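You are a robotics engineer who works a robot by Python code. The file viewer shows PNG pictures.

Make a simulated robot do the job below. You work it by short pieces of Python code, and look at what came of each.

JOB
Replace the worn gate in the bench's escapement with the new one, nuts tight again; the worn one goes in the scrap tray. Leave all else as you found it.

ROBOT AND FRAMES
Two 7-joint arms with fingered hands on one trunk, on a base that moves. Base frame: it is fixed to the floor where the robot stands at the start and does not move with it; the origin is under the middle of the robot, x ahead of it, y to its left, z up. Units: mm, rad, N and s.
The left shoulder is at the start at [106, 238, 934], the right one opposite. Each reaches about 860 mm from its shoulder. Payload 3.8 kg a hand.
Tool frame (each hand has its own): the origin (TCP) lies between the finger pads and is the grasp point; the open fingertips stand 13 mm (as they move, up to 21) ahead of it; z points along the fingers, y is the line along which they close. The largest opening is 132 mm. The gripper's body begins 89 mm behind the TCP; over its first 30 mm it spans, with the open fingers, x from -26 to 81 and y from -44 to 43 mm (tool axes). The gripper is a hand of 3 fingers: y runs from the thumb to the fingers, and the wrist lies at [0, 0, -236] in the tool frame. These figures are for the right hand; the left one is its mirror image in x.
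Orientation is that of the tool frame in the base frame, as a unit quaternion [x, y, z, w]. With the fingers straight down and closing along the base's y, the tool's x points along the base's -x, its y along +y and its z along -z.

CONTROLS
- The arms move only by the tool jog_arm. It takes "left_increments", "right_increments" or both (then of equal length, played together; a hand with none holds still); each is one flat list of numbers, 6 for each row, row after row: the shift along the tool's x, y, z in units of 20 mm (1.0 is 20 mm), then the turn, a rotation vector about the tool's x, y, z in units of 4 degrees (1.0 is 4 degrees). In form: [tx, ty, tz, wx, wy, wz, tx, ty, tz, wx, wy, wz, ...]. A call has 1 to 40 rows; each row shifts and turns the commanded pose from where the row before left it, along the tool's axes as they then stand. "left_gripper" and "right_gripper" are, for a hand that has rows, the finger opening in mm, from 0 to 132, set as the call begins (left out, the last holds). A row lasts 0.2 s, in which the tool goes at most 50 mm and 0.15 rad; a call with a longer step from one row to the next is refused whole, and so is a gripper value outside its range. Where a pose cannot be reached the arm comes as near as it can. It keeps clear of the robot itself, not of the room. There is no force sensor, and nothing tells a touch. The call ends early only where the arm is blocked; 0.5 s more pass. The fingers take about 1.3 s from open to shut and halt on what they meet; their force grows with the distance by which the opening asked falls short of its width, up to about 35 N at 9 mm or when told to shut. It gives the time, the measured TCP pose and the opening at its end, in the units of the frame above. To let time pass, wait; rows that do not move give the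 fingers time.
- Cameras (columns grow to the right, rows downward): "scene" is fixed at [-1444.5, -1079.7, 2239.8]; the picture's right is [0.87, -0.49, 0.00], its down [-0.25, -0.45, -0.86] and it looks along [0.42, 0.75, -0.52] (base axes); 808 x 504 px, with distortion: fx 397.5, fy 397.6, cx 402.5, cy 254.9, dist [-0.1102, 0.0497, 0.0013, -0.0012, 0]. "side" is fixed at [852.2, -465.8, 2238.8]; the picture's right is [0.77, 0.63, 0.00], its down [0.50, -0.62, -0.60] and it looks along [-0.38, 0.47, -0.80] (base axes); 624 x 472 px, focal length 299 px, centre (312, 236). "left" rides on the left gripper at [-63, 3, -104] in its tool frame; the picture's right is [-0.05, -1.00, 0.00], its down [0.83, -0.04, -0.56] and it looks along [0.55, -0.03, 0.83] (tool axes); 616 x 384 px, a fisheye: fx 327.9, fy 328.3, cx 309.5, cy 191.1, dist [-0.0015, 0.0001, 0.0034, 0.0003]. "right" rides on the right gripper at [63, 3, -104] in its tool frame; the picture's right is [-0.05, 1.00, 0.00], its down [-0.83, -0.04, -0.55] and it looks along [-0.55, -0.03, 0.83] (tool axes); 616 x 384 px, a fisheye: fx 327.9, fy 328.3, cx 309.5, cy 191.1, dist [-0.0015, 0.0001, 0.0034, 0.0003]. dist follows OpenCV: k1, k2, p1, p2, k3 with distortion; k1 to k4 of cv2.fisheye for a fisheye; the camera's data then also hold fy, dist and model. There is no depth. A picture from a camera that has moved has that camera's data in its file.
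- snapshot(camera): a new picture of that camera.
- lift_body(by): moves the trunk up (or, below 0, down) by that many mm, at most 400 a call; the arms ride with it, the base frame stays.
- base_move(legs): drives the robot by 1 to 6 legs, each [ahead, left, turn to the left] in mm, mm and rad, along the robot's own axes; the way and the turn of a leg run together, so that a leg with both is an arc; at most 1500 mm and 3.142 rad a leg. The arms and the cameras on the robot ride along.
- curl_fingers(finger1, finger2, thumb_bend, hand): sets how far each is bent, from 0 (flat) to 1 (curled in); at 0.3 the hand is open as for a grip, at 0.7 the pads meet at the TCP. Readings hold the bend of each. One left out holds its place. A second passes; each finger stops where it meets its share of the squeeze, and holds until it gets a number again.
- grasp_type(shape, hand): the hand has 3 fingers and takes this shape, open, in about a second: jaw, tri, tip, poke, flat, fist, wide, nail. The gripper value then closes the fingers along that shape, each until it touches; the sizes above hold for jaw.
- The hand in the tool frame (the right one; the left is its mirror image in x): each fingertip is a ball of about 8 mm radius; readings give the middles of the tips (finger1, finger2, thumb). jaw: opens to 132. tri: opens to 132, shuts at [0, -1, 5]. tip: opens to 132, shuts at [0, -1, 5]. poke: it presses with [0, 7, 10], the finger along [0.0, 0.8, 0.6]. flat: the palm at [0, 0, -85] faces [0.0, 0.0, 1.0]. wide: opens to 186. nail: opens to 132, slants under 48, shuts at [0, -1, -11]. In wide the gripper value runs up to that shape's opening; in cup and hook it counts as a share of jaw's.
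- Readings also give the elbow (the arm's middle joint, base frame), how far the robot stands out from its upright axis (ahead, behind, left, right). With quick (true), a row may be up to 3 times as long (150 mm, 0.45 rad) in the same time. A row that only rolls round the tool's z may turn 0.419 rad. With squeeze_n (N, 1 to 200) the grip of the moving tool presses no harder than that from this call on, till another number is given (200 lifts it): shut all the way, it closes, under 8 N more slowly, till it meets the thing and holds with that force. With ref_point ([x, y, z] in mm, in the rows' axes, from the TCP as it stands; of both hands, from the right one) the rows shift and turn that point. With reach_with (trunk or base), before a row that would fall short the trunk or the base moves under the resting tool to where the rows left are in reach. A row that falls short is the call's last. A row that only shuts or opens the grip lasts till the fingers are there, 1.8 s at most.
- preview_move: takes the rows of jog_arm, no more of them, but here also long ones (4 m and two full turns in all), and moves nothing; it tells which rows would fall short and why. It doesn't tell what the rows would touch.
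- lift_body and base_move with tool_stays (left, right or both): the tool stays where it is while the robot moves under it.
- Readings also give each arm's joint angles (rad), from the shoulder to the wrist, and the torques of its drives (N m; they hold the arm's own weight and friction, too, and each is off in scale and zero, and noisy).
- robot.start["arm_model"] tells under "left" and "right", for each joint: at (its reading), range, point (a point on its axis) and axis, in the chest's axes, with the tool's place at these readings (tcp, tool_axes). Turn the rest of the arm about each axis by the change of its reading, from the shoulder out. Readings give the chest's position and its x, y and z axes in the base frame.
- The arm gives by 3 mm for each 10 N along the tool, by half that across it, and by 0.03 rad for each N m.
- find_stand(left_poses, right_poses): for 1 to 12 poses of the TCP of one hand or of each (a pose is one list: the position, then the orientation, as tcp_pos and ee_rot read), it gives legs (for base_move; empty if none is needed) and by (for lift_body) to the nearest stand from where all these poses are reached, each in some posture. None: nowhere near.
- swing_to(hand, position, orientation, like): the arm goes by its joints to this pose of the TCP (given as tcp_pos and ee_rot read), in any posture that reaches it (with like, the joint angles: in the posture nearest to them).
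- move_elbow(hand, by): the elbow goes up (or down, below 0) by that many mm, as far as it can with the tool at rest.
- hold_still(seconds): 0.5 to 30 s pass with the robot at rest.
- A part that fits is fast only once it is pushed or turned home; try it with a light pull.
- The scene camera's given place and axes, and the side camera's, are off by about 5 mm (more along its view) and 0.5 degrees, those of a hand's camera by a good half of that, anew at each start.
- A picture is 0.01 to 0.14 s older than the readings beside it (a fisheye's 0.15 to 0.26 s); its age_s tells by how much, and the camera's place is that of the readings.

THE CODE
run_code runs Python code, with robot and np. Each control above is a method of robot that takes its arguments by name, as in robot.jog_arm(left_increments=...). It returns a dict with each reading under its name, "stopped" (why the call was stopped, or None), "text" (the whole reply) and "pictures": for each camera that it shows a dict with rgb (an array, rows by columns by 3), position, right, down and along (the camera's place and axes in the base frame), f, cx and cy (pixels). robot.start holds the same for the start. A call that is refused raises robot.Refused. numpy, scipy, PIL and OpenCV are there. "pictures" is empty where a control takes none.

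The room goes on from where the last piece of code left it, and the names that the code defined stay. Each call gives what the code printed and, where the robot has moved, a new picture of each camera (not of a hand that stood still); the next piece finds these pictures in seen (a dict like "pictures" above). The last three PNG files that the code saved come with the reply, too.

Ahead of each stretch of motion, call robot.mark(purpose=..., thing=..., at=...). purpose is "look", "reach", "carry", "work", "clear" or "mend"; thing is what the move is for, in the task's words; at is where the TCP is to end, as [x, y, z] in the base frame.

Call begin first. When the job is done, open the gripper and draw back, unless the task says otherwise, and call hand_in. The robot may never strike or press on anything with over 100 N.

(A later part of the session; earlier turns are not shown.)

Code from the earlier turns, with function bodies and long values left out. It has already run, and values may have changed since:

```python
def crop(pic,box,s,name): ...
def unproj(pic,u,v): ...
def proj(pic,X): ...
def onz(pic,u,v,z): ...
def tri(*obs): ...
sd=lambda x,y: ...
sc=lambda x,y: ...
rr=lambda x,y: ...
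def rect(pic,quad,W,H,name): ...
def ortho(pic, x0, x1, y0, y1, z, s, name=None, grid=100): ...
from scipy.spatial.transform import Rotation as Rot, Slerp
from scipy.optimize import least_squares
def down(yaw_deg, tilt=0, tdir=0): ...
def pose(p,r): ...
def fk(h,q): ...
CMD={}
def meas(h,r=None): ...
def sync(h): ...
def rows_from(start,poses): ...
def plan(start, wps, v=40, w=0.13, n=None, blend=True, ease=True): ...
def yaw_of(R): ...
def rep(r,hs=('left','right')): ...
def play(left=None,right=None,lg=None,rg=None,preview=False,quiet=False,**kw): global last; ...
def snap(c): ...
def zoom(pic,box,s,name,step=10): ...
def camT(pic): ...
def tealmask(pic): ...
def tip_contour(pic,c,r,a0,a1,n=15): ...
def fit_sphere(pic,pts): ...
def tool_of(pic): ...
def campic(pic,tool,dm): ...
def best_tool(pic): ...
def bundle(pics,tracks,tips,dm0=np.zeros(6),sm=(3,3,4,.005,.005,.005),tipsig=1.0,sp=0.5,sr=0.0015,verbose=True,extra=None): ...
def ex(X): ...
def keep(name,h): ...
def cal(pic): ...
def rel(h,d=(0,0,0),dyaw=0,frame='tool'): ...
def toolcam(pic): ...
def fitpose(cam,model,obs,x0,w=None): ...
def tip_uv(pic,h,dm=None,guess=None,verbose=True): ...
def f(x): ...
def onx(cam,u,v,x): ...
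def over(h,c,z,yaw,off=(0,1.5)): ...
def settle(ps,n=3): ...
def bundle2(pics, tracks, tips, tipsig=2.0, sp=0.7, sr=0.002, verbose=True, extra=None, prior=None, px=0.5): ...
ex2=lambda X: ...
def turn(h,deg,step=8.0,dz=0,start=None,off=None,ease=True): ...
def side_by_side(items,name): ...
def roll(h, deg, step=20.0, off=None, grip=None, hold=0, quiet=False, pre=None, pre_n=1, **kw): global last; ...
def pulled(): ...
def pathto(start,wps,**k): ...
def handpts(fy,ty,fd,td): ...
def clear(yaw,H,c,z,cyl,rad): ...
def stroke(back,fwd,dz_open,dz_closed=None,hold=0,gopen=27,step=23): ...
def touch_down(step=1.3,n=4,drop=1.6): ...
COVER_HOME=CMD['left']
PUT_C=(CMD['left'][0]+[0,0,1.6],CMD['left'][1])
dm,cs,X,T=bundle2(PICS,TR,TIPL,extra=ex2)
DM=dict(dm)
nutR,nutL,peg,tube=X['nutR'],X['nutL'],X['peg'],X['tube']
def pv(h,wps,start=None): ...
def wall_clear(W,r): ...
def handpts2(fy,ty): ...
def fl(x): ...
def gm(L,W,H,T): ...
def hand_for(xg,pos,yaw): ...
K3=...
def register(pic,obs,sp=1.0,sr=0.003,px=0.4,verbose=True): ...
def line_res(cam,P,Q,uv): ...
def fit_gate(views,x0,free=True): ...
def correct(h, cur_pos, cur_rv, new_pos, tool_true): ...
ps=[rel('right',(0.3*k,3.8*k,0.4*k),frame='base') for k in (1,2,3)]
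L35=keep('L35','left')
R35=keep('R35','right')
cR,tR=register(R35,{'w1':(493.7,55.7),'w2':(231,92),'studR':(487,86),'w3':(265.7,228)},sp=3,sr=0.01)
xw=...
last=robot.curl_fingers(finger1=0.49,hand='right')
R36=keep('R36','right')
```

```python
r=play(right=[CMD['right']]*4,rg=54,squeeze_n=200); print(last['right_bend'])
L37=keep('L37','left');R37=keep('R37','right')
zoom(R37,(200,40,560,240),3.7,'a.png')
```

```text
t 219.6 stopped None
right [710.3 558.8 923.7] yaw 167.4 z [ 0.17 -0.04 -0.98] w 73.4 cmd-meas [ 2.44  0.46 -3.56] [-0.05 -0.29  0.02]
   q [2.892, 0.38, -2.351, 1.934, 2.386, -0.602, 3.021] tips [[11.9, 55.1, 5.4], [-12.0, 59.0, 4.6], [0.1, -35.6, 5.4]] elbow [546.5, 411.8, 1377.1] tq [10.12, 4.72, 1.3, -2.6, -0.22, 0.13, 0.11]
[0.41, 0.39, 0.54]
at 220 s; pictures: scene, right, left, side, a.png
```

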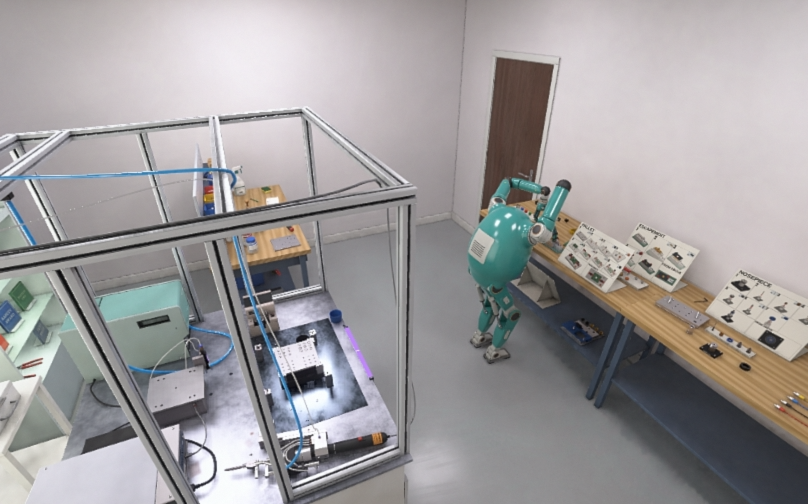

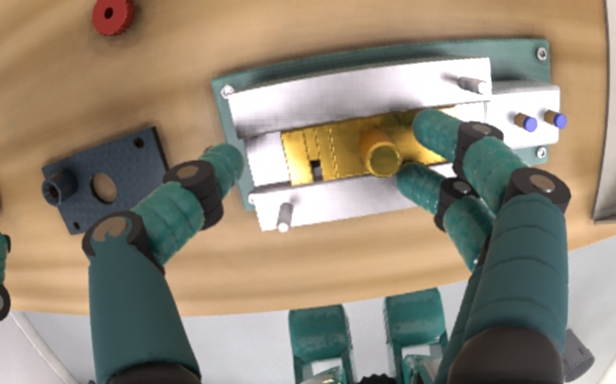

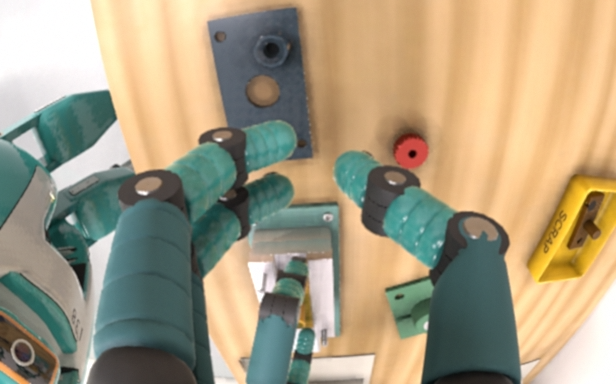

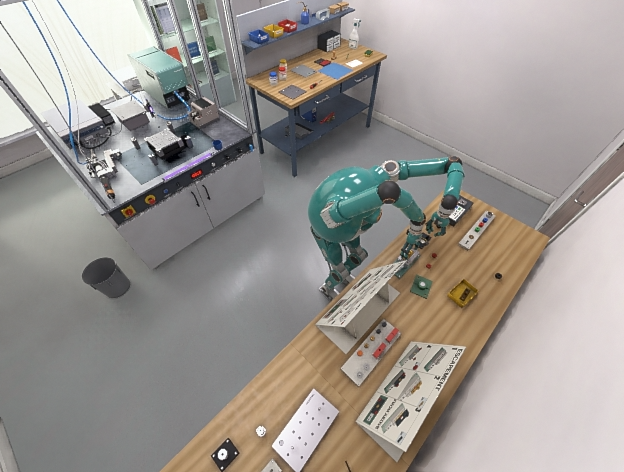

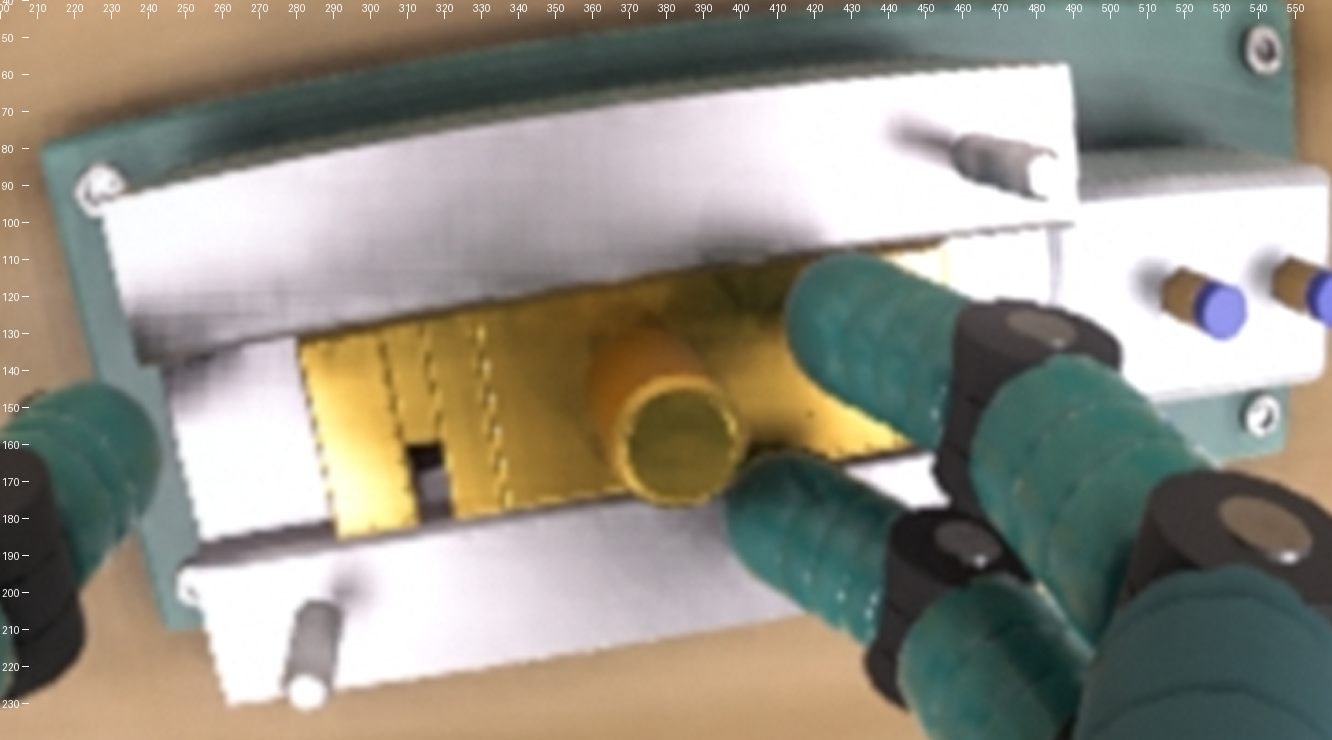

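```python
cR,tR=register(R37,{'w1':(489,57),'w2':(226.5,94.7),'studR':(482.3,87.3),'w3':(261.3,230.3),'b2':(530.5,124)},sp=4,sr=0.01)
xw=fit_gate([(cR,{'A':(280.5,133),'B':(291,185.7),'D':(455.5,105.5),'peg':(383.7,160)},[('B','C',(440,161.5))])],np.array([708.5,540,908,0,0,0,20,7]))
print('peg top z',xw[2]+xw[6],'worn was',peg)
```

```text
reg [-1.77  7.04  1.55] [-0.07 -0.2   0.17] [ 0.4  0.4 -0.5  0.1 -0.1 -0.5  0.4 -0.2 -0.2  0.2]
gate [708.01 540.22 906.68] rot [-0.07 -0.17  0.19] H,T [19.99  6.5 ] sd [0.14 0.09 0.36] [0.41 0.79 0.19]
[-0.6 -0.   0.5 -0.   0.1  0.4  0.  -0.2  0.2  0.2  0. ]
peg top z 926.670457693351 worn was [708.47 540.3  927.31]
at 220 s; pictures: none, as the robot has not moved
```

```python
robot.mark(purpose="clear",thing="new gate",at=[581,393,1024])
pR,QR=CMD['right']
upR=[(pR+[0,0,z],QR) for z in (5,15,30)]
psR=upR+plan(upR[-1],[([690,535,985],down(-165)),([620,455,1015],down(-60)),([581,395,1024],down(37))],v=25,w=0.145)
psL=plan(CMD['left'],[(PUT_C[0]+[0,0,50],PUT_C[1]),(PUT_C[0]+[0,0,21],PUT_C[1])],v=14,w=0.06)
psL=[CMD['left']]*(len(psR)-len(psL)-3)+psL
print(len(psR),len(psL))
play(left=psL,right=psR,preview=True)
r=play(left=psL,right=psR,lg=25,rg=70)
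L38=keep('L38','left');R38=keep('R38','right')
zoom(L38,(160,40,480,330),3.8,'a.png');zoom(R38,(270,200,450,340),7,'b.png')
```

```text
33 30
every row is in reach
left fingertips at the last pose, as now bent (base frame): [[730.0, 759.0, 895.0], [713.0, 742.0, 895.0], [743.0, 729.0, 896.0]]
right fingertips at the last pose, as now bent (base frame): [[540.0, 427.0, 1020.0], [551.0, 453.0, 1021.0], [601.0, 366.0, 1019.0]]
t 226.7 stopped None
left [731.3 740.6 900.1] yaw 45.8 z [ 0. -0. -1.] w 24.3 cmd-meas [-0.62 -1.32  0.6 ] [0.02 0.26 0.2 ]
   q [1.747, 1.307, -1.274, 2.145, -1.494, 1.477, 0.55] tips [[-12.2, 19.6, 4.7], [12.3, 19.4, 4.8], [-0.4, -22.4, 4.3]] elbow [628.1, 1018.8, 1159.5] tq [11.93, 4.88, 5.84, -1.13, 0.05, 0.21, -0.16]
right [ 578.6  393.3 1023.6] yaw 37.3 z [ 0.    0.01 -1.  ] w 69.9 cmd-meas [2.4 1.7 0.4] [-0.51  0.07 -0.34]
   q [2.337, 1.395, -1.412, 2.44, 2.108, -1.463, -0.791] tips [[11.8, 42.4, 4.6], [-12.5, 42.9, 5.1], [0.6, -44.2, 4.7]] elbow [513.9, 103.4, 1276.5] tq [8.63, 0.44, 4.88, -2.56, -0.01, -0.01, 0.15]
at 227 s; pictures: scene, right, left, side, a.png, b.png
```

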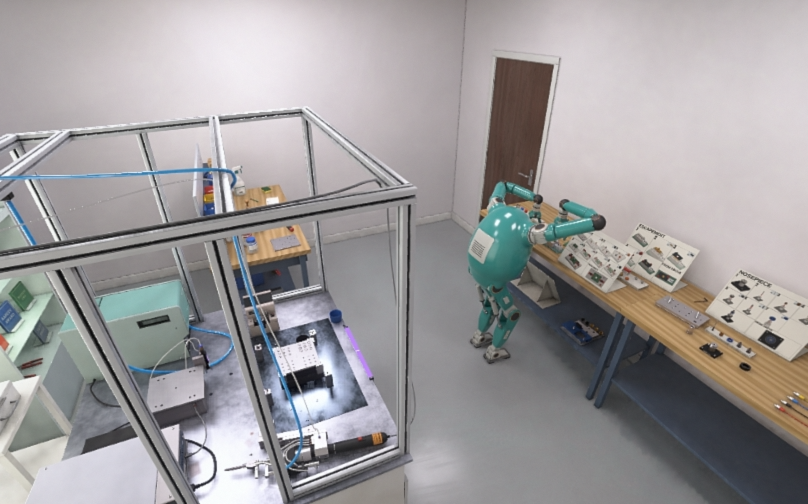

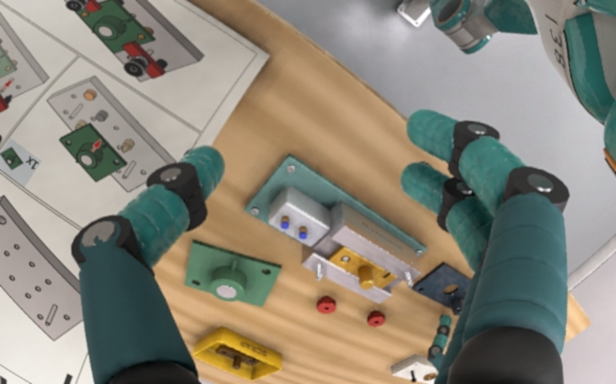

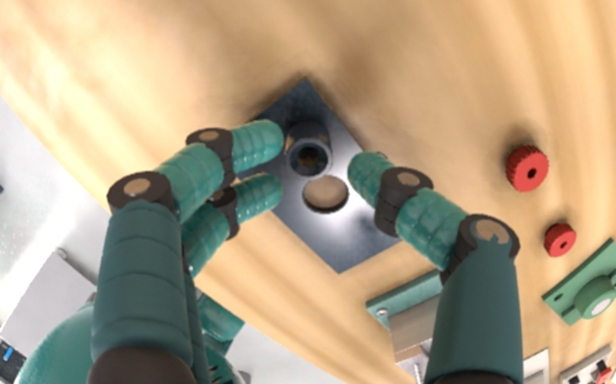

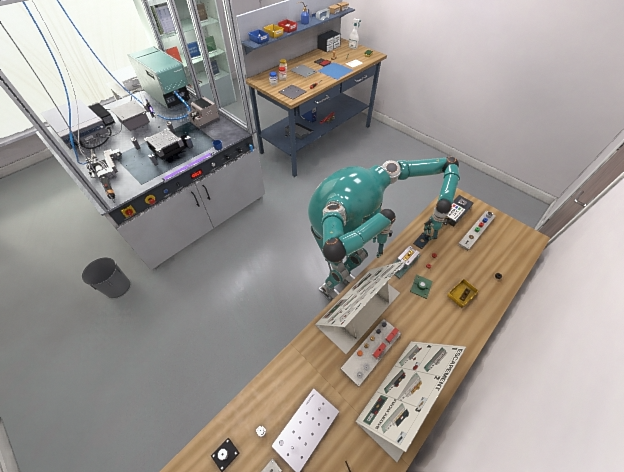

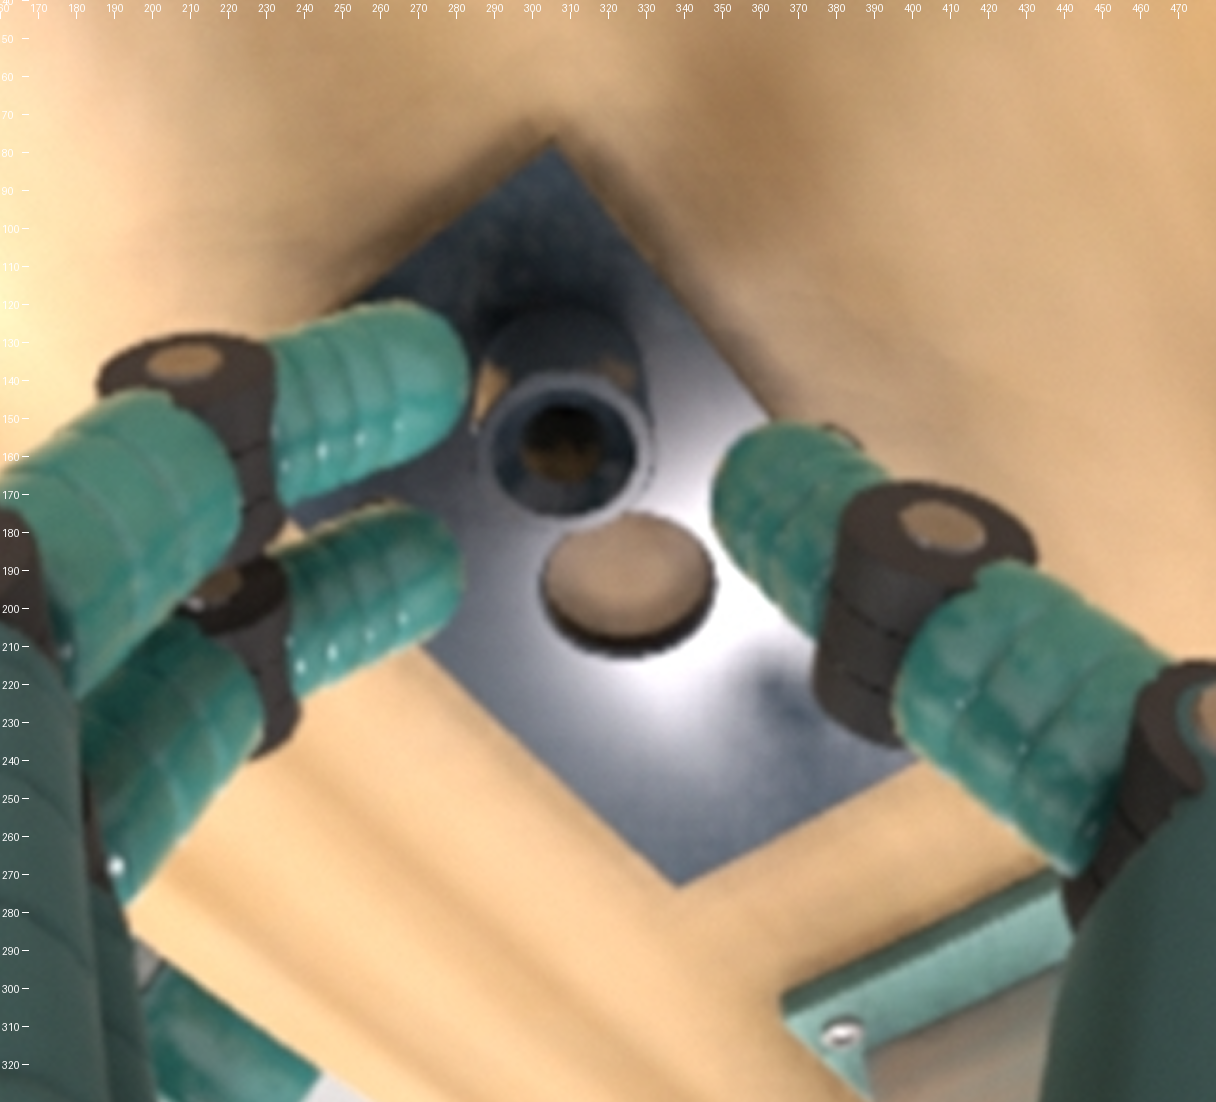

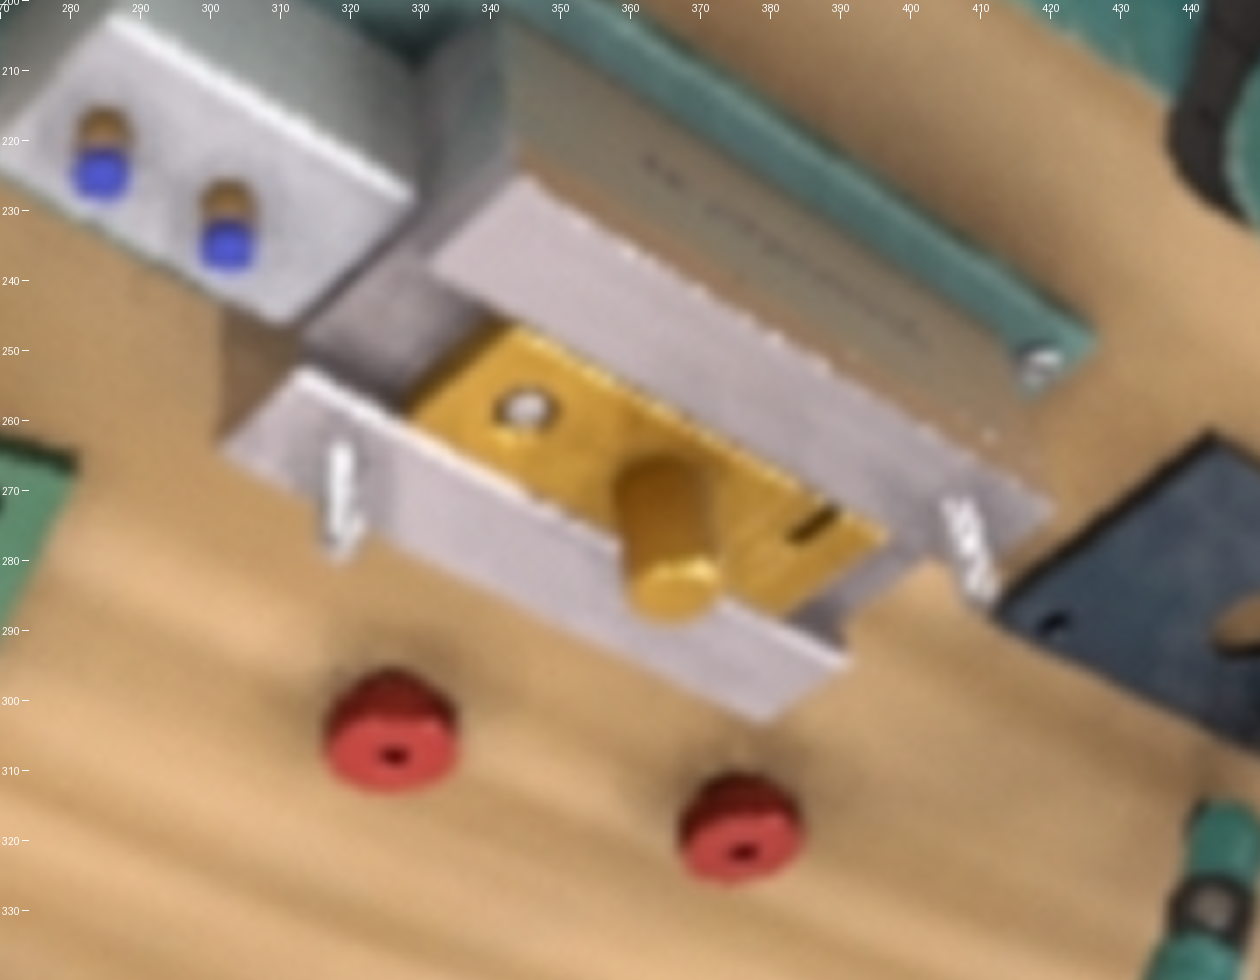

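```python
tcL=toolcam(L38)
def tool_onz(cam,u,v,z):
    o,d=unproj(cam,u,v); return o+d*(z-o[2])/d[2]
a=tool_onz(tcL,308.5,158.7,17.6); print(a, tool_onz(tcL,308.3,154.3,17.15), tool_onz(tcL,305.5,183.3,-3.5))
robot.mark(purpose="reach",thing="cover",at=[float(v) for v in PUT_C[0]])
d=np.array([a[0]*0.7,a[1]-2.9,0])
play(left=plan(CMD['left'],[rel('left',d+[0,0,8]),rel('left',d+[0,0,21.0])],v=10),quiet=True)
play(left=settle([CMD['left']],2),lg=0)
L39=keep('L39','left')
zoom(L39,(160,40,480,330),3.8,'a.png')
```

```text
[ 2.35  2.06 17.6 ] [ 0.03  2.26 17.15] [ 1.41  3.22 -3.5 ]
t 228.8 stopped None
left [731.3 737.9 879.9] yaw 45.8 z [ 0. -0. -1.] w 10.9 cmd-meas [-1.17 -0.38 -0.2 ] [0.02 0.26 0.2 ]
   q [1.71, 1.288, -1.292, 2.145, -1.541, 1.449, 0.562] tips [[-11.6, 14.0, 4.5], [12.4, 10.9, 3.8], [0.4, -13.1, 3.7]] elbow [634.1, 1021.1, 1149.5] tq [10.81, 4.5, 5.13, -1.09, -0.04, 0.22, -0.12]
at 229 s; pictures: scene, left, side, a.png
```

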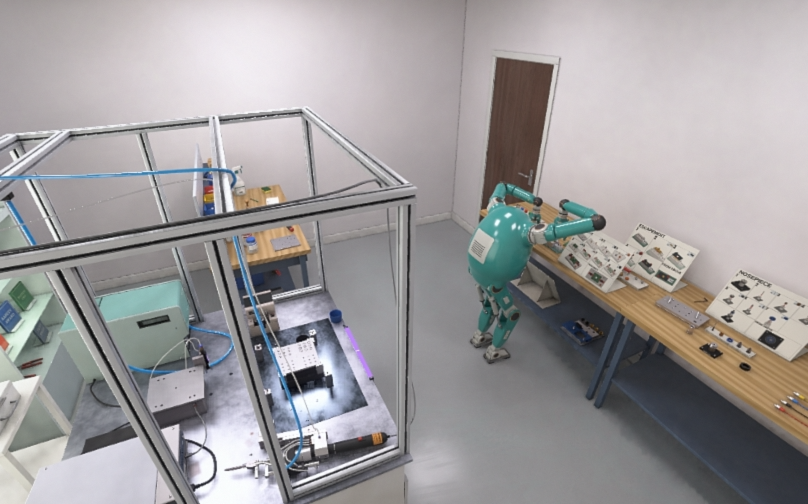

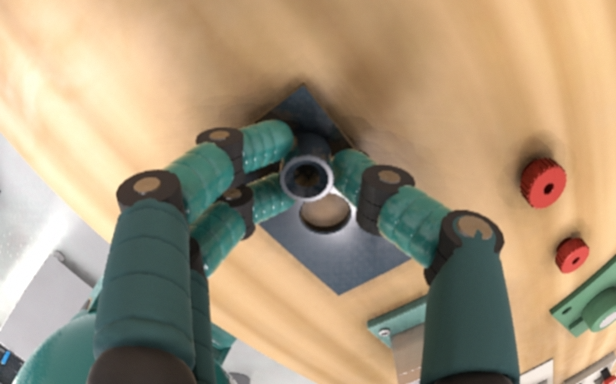

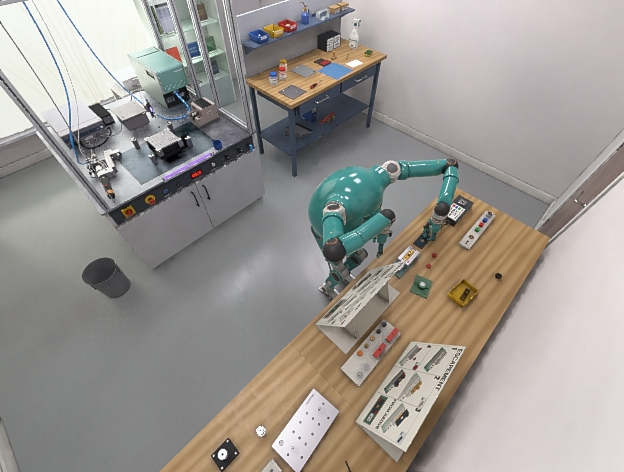

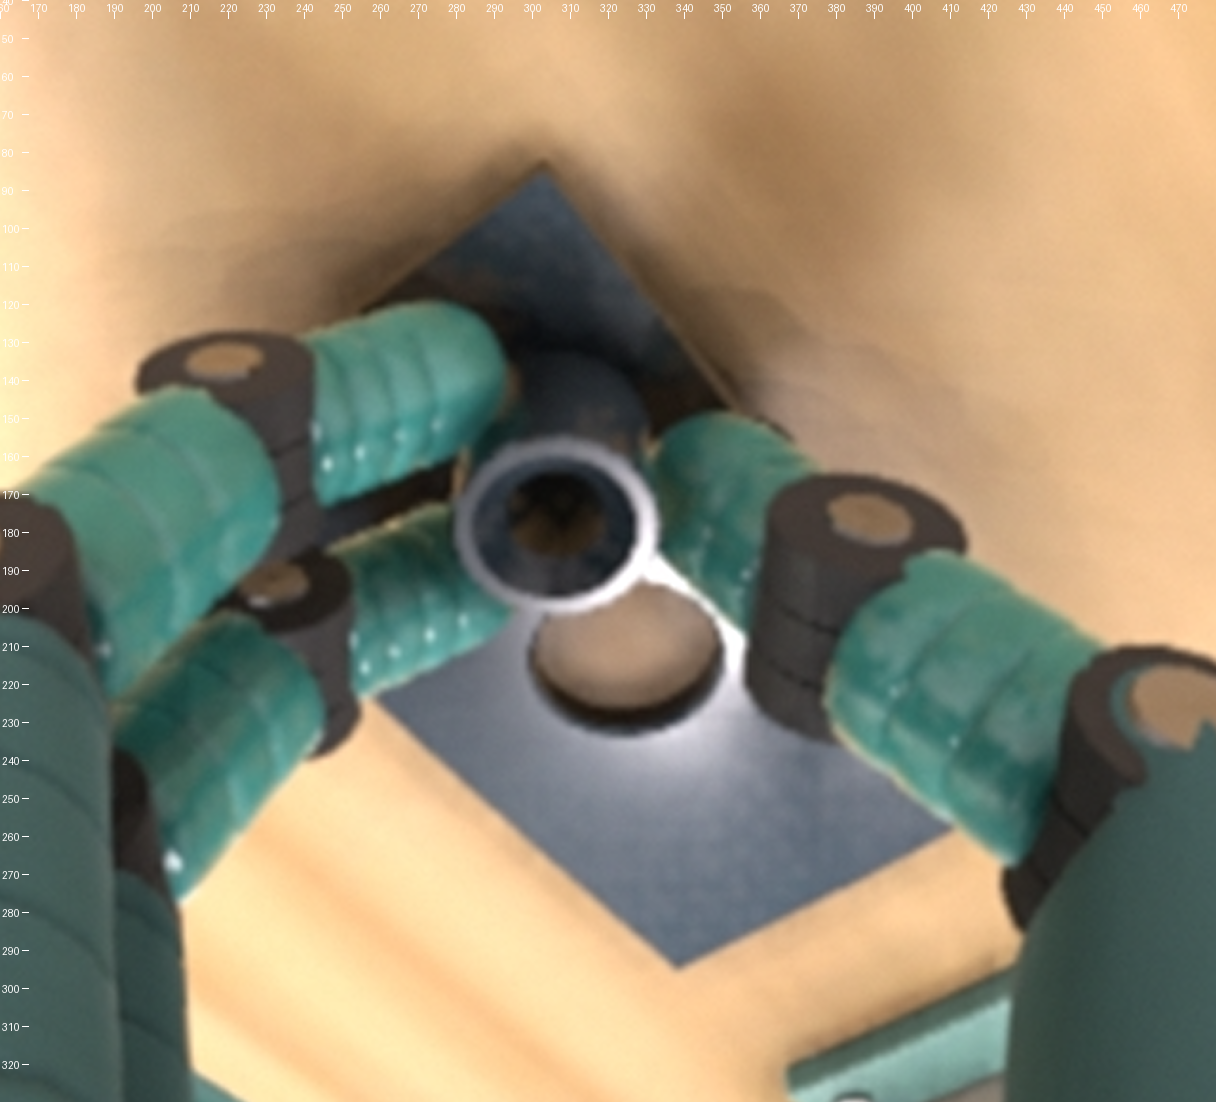

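```python
al=np.array([np.cos(np.radians(85)),np.sin(np.radians(85)),0]); ac=np.array([al[1],-al[0],0]); CC=np.array([708.65,540.3,913.47])
CM={'nr':X['ccorner']-CC,'fl':X['cc2']-CC,'tube':X['tube']-CC,'chole':X['chole']-CC}
CM['nl']=CM['nr']+al*((CM['fl']-CM['nr'])@al); CM['fr']=CM['fl']-al*((CM['fl']-CM['nr'])@al)
CM['hR']=np.array([*(X['studR']-CC)[:2],0]); CM['hL']=np.array([*(X['nutL']-CC)[:2],0])
def fit_cover(views,x0,tiltsig=None,verbose=True):
    def f(x):
        R=Rot.from_rotvec(x[3:]); W={k:x[:3]+R.apply(v) for k,v in CM.items()}; r=[]
        for cam,obs,lines in views:
            r+=[proj(cam,W[k])[0]-uv for k,uv in obs.items()]; r+=[[line_res(cam,W[a],W[b],uv)] for a,b,uv in lines]
        if tiltsig: r.append(x[3:5]/tiltsig*0.4)
        return np.concatenate(r)
    s=least_squares(f,x0,x_scale=[1,1,1,.02,.02,.02]); cov=np.linalg.inv(s.jac.T@s.jac)*0.16
    if verbose: print('cover',s.x[:3],'rot',np.degrees(s.x[3:6]),'sd',np.sqrt(np.diag(cov))[:3],np.degrees(np.sqrt(np.diag(cov))[3:6]));print(s.fun.round(1))
    return s.x
cam39=campic(L39,COVER_HOME,DM['left'])
xa=fit_cover([(cam39,{'fl':(302.5,84.8),'nr':(338.3,295),'tube':(306.3,178),'chole':(324.8,213)},[('nl','nr',(262,226)),('nr','fr',(408,259))])],np.array([*CC,0,0,0.]),tiltsig=0.01)
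xb=fit_cover([(cam39,{'fl':(303.5,89.5),'nr':(335,295.5),'tube':(304,182.5)},[('nl','nr',(262,228.5)),('nr','fr',(398,267))])],np.array([*CC,0,0,0.]),tiltsig=0.01)
robot.mark(purpose="carry",thing="cover",at=[float(v) for v in COVER_HOME[0]])
dR=Rot.from_rotvec([0,0,-xa[5]]); home=(CC+dR.apply(COVER_HOME[0]-xa[:3]),dR*COVER_HOME[1]); print(home[0],yaw_of(home[1]))
p0,Q0=CMD['left']
up=[(p0+[0,0,z],Q0) for z in (4,14)]
ps=up+plan(up[-1],[(p0+[0,-3,75],Q0),(home[0]+[1,70,42],home[1]),(home[0]+[0,3,36],home[1]),(home[0]+[0,0,24],home[1])],v=26)
print([ (p-home[0]).round(0).tolist() for p,_ in ps])
r=play(left=settle(ps))
L40=keep('L40','left');R40=keep('R40','right')
zoom(L40,(160,40,480,330),3.8,'a.png');zoom(R40,(280,220,440,340),8,'b.png')
```

```text
cover [710.03 540.95 913.55] rot [-0.26  0.51  1.52] sd [0.19 0.22 0.37] [0.22 0.27 0.13]
[ 0.5  0.   0.3 -0.6 -0.5 -0.2 -0.   0.3 -0.5 -0.1 -0.2  0.4]
cover [708.13 540.02 913.32] rot [-0.57 -0.9   0.52] sd [0.21 0.23 0.39] [0.22 0.28 0.13]
[ 0.2  0.   0.2  0.1 -0.  -0.1 -0.4  0.4 -0.4 -0.6]
[724.99 566.21 929.62] 44.47617398334597
[[5.0, 171.0, -46.0], [5.0, 171.0, -36.0], [5.0, 171.0, -23.0], [5.0, 170.0, -1.0], [5.0, 162.0, 19.0], [4.0, 144.0, 29.0], [3.0, 119.0, 34.0], [2.0, 94.0, 38.0], [1.0, 69.0, 40.0], [1.0, 44.0, 40.0], [0.0, 19.0, 36.0], [0.0, 3.0, 32.0], [0.0, 0.0, 24.0]]
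t 232.2 stopped None
left [725.6 567.2 953.5] yaw 44.3 z [ 0.  0. -1.] w 12.0 cmd-meas [-0.61 -0.99  0.12] [-0.04  0.11  0.17]
   q [2.002, 0.808, -1.279, 1.869, -1.4, 1.581, 0.792] tips [[-11.6, 14.0, 4.5], [12.0, 10.0, 3.7], [0.6, -12.1, 3.3]] elbow [702.6, 866.3, 1178.8] tq [14.48, 4.76, 6.54, -1.33, 0.1, 0.17, -0.19]
at 232 s; pictures: scene, left, side, a.png, b.png
```

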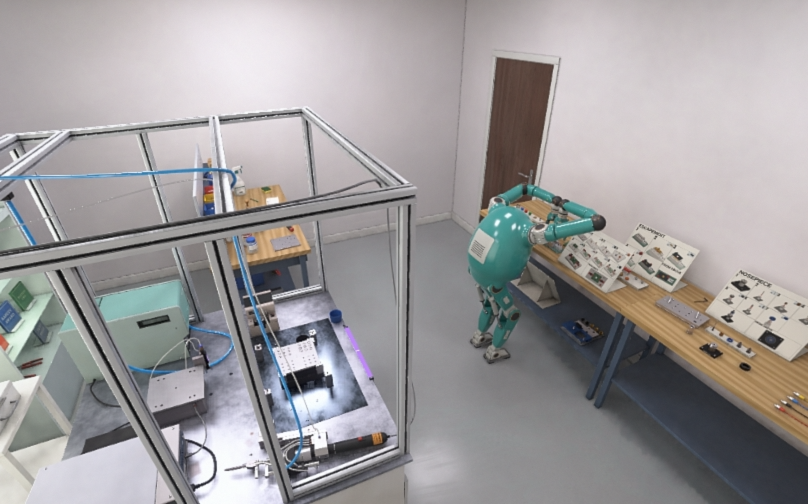

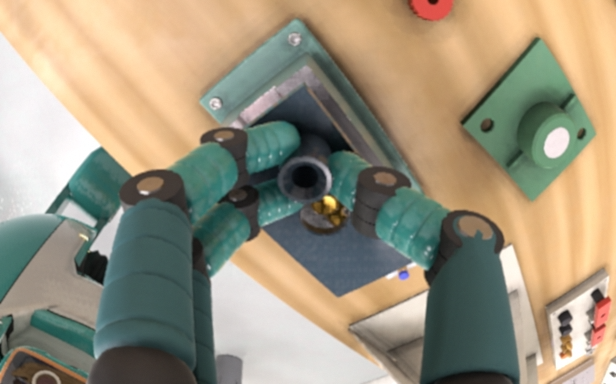

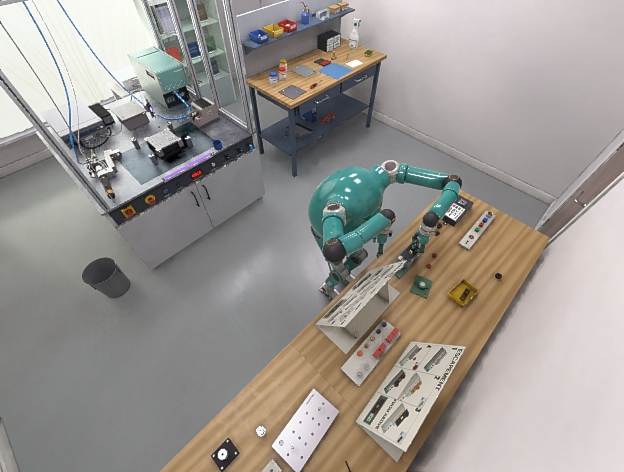

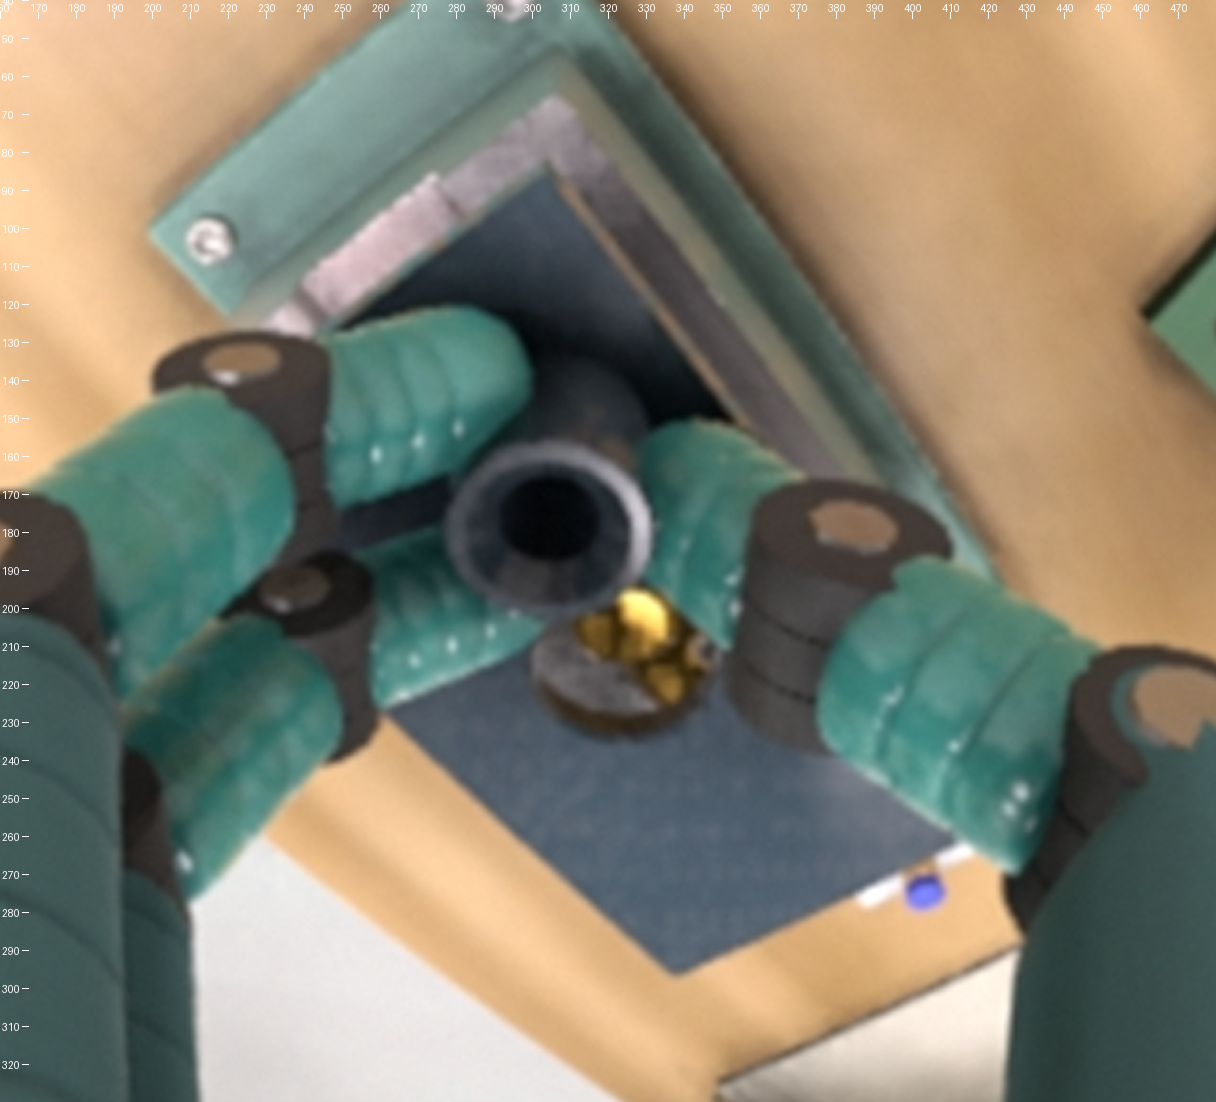

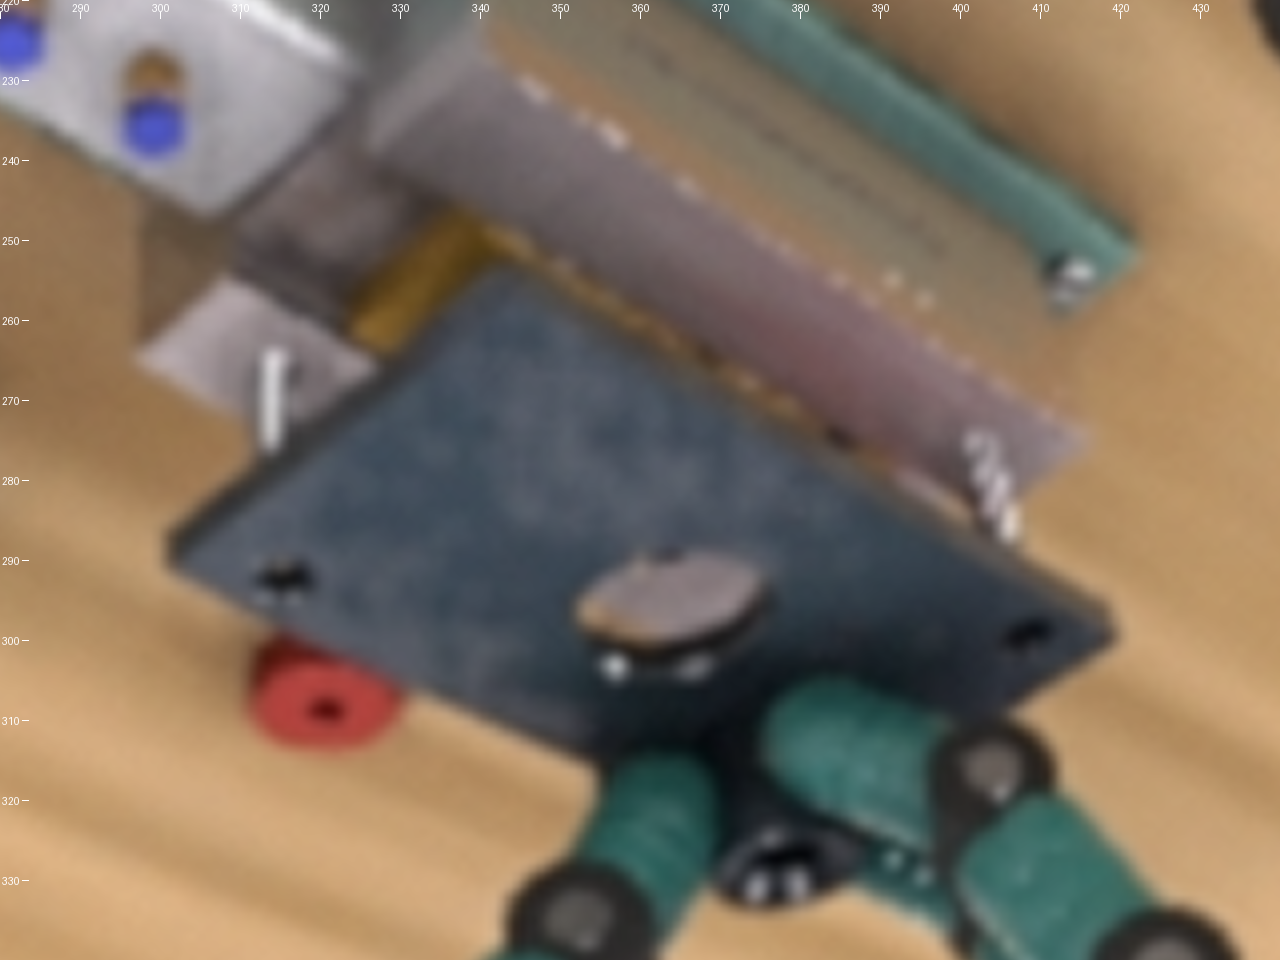

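```python
K3['basecorner']=X['basecorner'];K3['ghole']=X['ghole']
K3['screw']=onz(cs['L22'],215.5,102.2,869.5)
cL,tL=register(L40,{'basecorner':(199,101),'screw':(215,103.3),'w2':(306,64.3),'b1':(403.2,275)},sp=1)
cR,tR=register(R40,{'b1':(281.7,225.7),'b2':(299.3,236.3),'w1':(296.5,264.3),'w3':(417,274.3),'basecorner':(422.7,252)},sp=1.5)
xc=fit_cover([(cL,{'fl':(304,86),'nr':(337.8,297.2),'tube':(304.3,178.8),'chole':(324.3,214.3)},[('nl','nr',(263,229.5)),('nr','fr',(384,275))]),
 (cR,{'nr':(343,255),'fr':(300.3,290.7),'nl':(420.3,299.7),'hR':(315.5,292.2),'hL':(408.3,299.3),'chole':(364.3,295.7)},[])],np.array([*(CC+[0,0,24]),0,0,0.]))
Rc=Rot.from_rotvec(xc[3:])
for k,sname in (('hR','studR'),('hL','nutL')): print(k,xc[:3]+Rc.apply(CM[k]),X[sname])
```

```text
reg [ 0.44  0.37 -0.41] [-0.1  -0.06  0.15] [ 0.   0.1  0.3 -0.1 -0.3 -0.1  0.1  0.1]
reg [0.68 1.09 0.35] [ 0.21 -0.03 -0.26] [ 0.  -0.6  0.  -0.6  0.6  0.6 -0.5  1.3 -0.2 -0.6]
cover [709.44 541.73 939.31] rot [-0.9  -0.58 -0.34] sd [0.09 0.1  0.13] [0.16 0.26 0.11]
[-0.5 -1.4  0.2 -0.5  0.6  0.8  0.3  0.9 -0.  -0.1  0.9  0.7  0.2 -0.1 -0.  -1.   0.3 -0.7 -0.3 -0.5 -0.2  0.2]
hR [727.1  498.09 940.18] [726.58 496.75 925.66]
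hL [691.62 585.64 938.44] [690.56 584.11 929.4 ]
at 232 s; pictures: none, as the robot has not moved
```

```python
tg=correct('left',xc[:3],xc[3:]*[0.5,0.5,1],[708.75,540.5,xc[2]],tL); print(tg[0]-CMD['left'][0])
ps=[(tg[0]+[0,0,-z],tg[1]) for z in (2,5,8,10.5,13)]
r=play(left=settle(ps,2))
L41=keep('L41','left');R41=keep('R41','right')
zoom(L41,(160,40,480,330),3.8,'a.png');zoom(R41,(280,220,440,340),8,'b.png')
```

```text
[-0.77 -1.25  0.12]
t 233.7 stopped None
left [723.9 565.6 938.6] yaw 44.3 z [-0.    0.01 -1.  ] w 12.0 cmd-meas [ 0.33 -0.64  2.14] [-0.17  0.28  0.52]
   q [1.984, 0.791, -1.297, 1.866, -1.422, 1.573, 0.799] tips [[-11.6, 14.0, 4.5], [12.0, 10.0, 3.7], [0.6, -12.1, 3.3]] elbow [703.4, 862.6, 1172.1] tq [14.73, 4.24, 6.36, -1.3, -0.02, 0.26, -0.17]
at 234 s; pictures: scene, left, side, a.png, b.png
```

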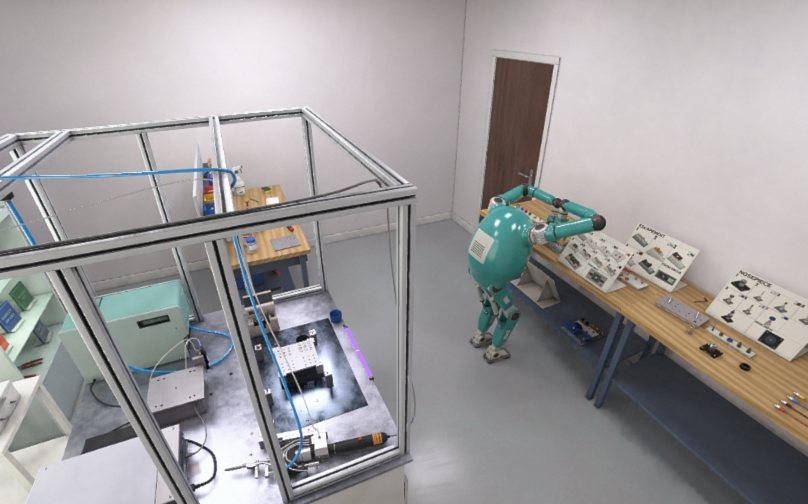

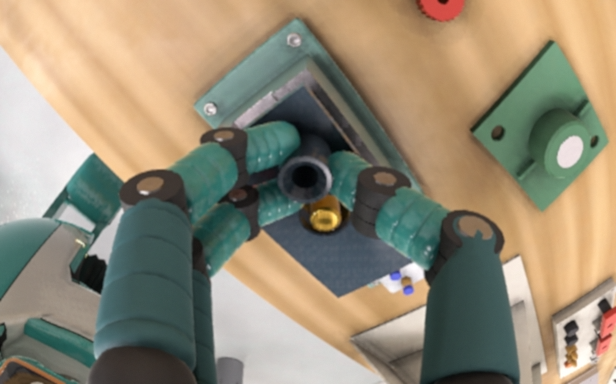

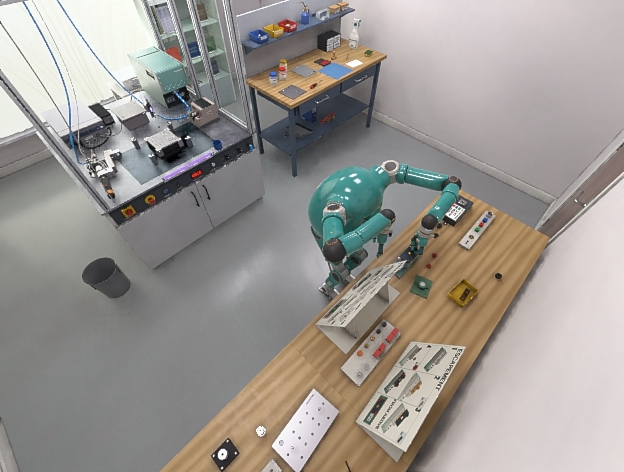

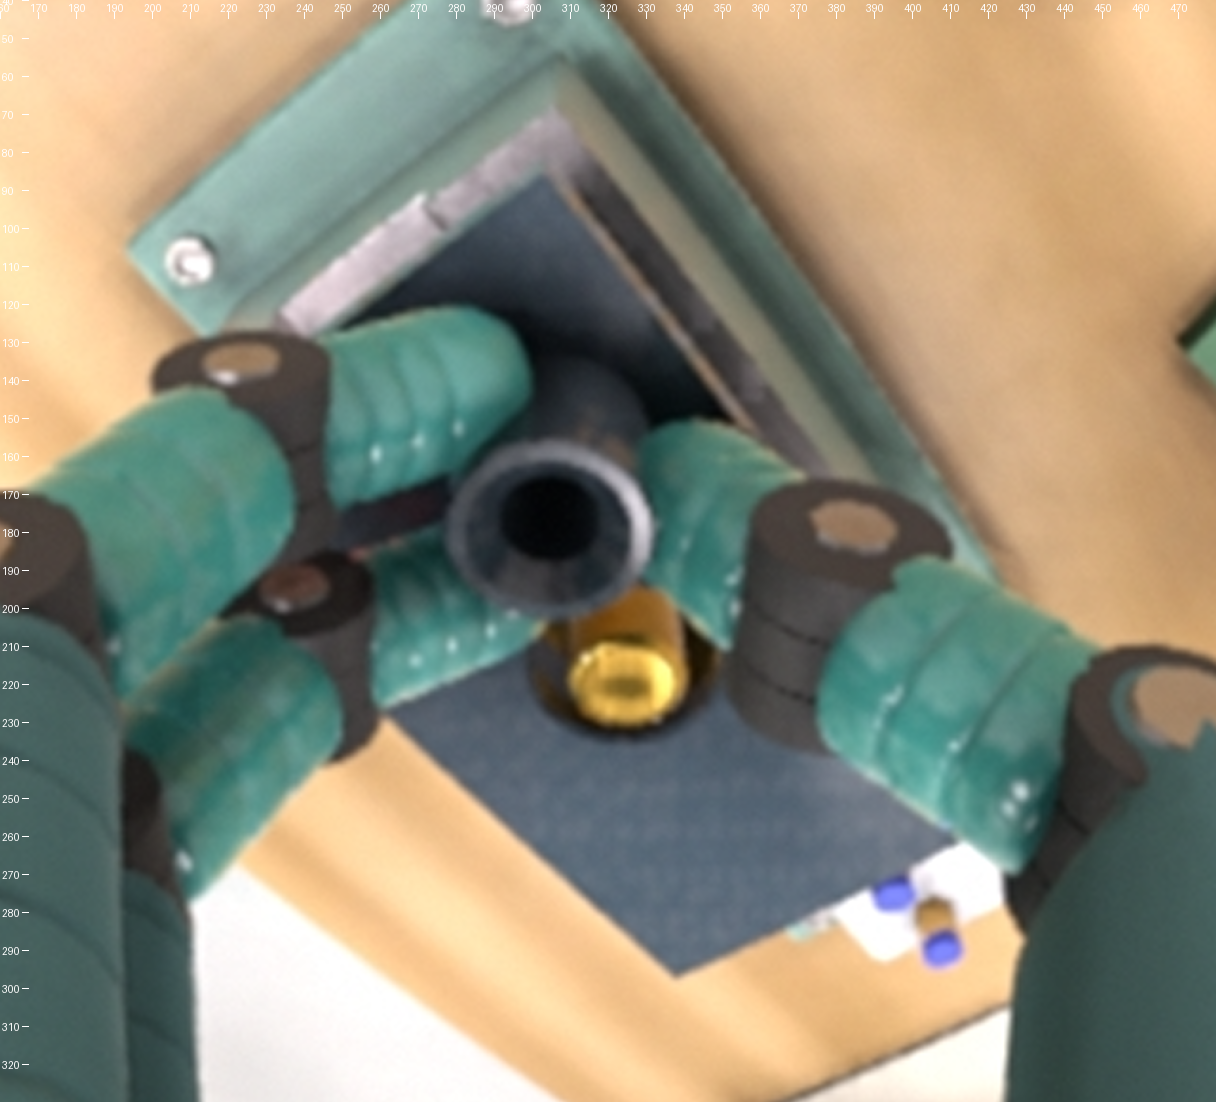

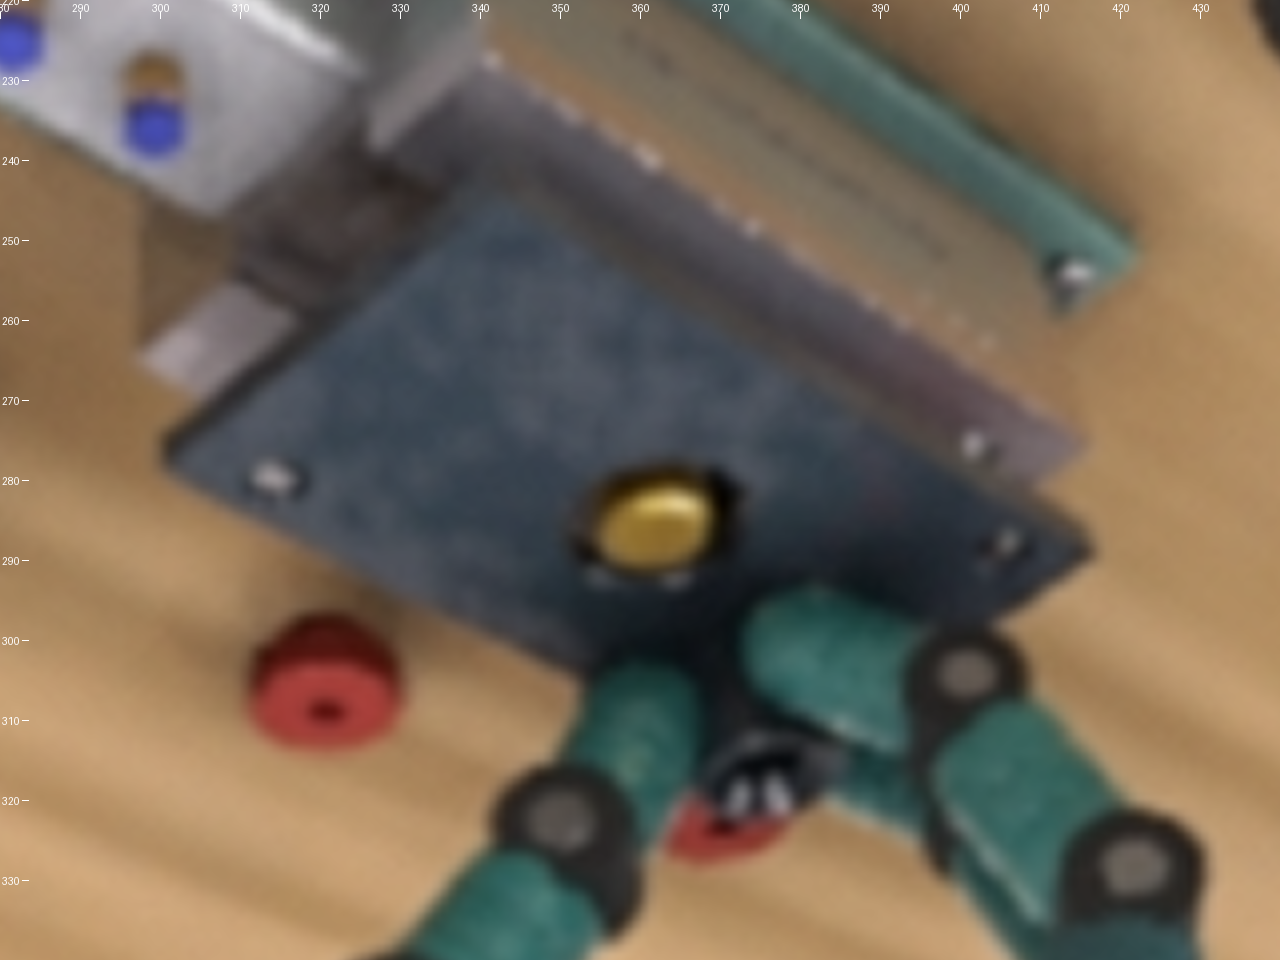

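```python
p0,Q0=CMD['left']
r=play(left=[(p0+[0,0,-z],Q0) for z in (3,6.5,9.5,11.5)])
print(touch_down(n=3,step=1.2))
L42=keep('L42','left');R42=keep('R42','right')
zoom(L42,(160,40,480,330),3.8,'a.png');zoom(R42,(280,220,440,340),8,'b.png')
```

```text
t 234.8 stopped None
left [723.7 565.5 928.6] yaw 44.3 z [-0.    0.01 -1.  ] w 11.9 cmd-meas [ 0.53 -0.54  0.64] [-0.17  0.28  0.52]
   q [1.967, 0.785, -1.307, 1.874, -1.443, 1.559, 0.806] tips [[-11.6, 14.0, 4.5], [12.0, 10.0, 3.7], [0.6, -12.1, 3.3]] elbow [704.3, 863.8, 1166.4] tq [14.53, 3.87, 6.18, -1.6, 0.09, 0.19, -0.21]
928.0 [723.7, 565.5, 928.1] -0.1 20.4
926.8 [724.1, 565.4, 927.5] -0.7 18.9
True
at 236 s; pictures: scene, left, side, a.png, b.png
```

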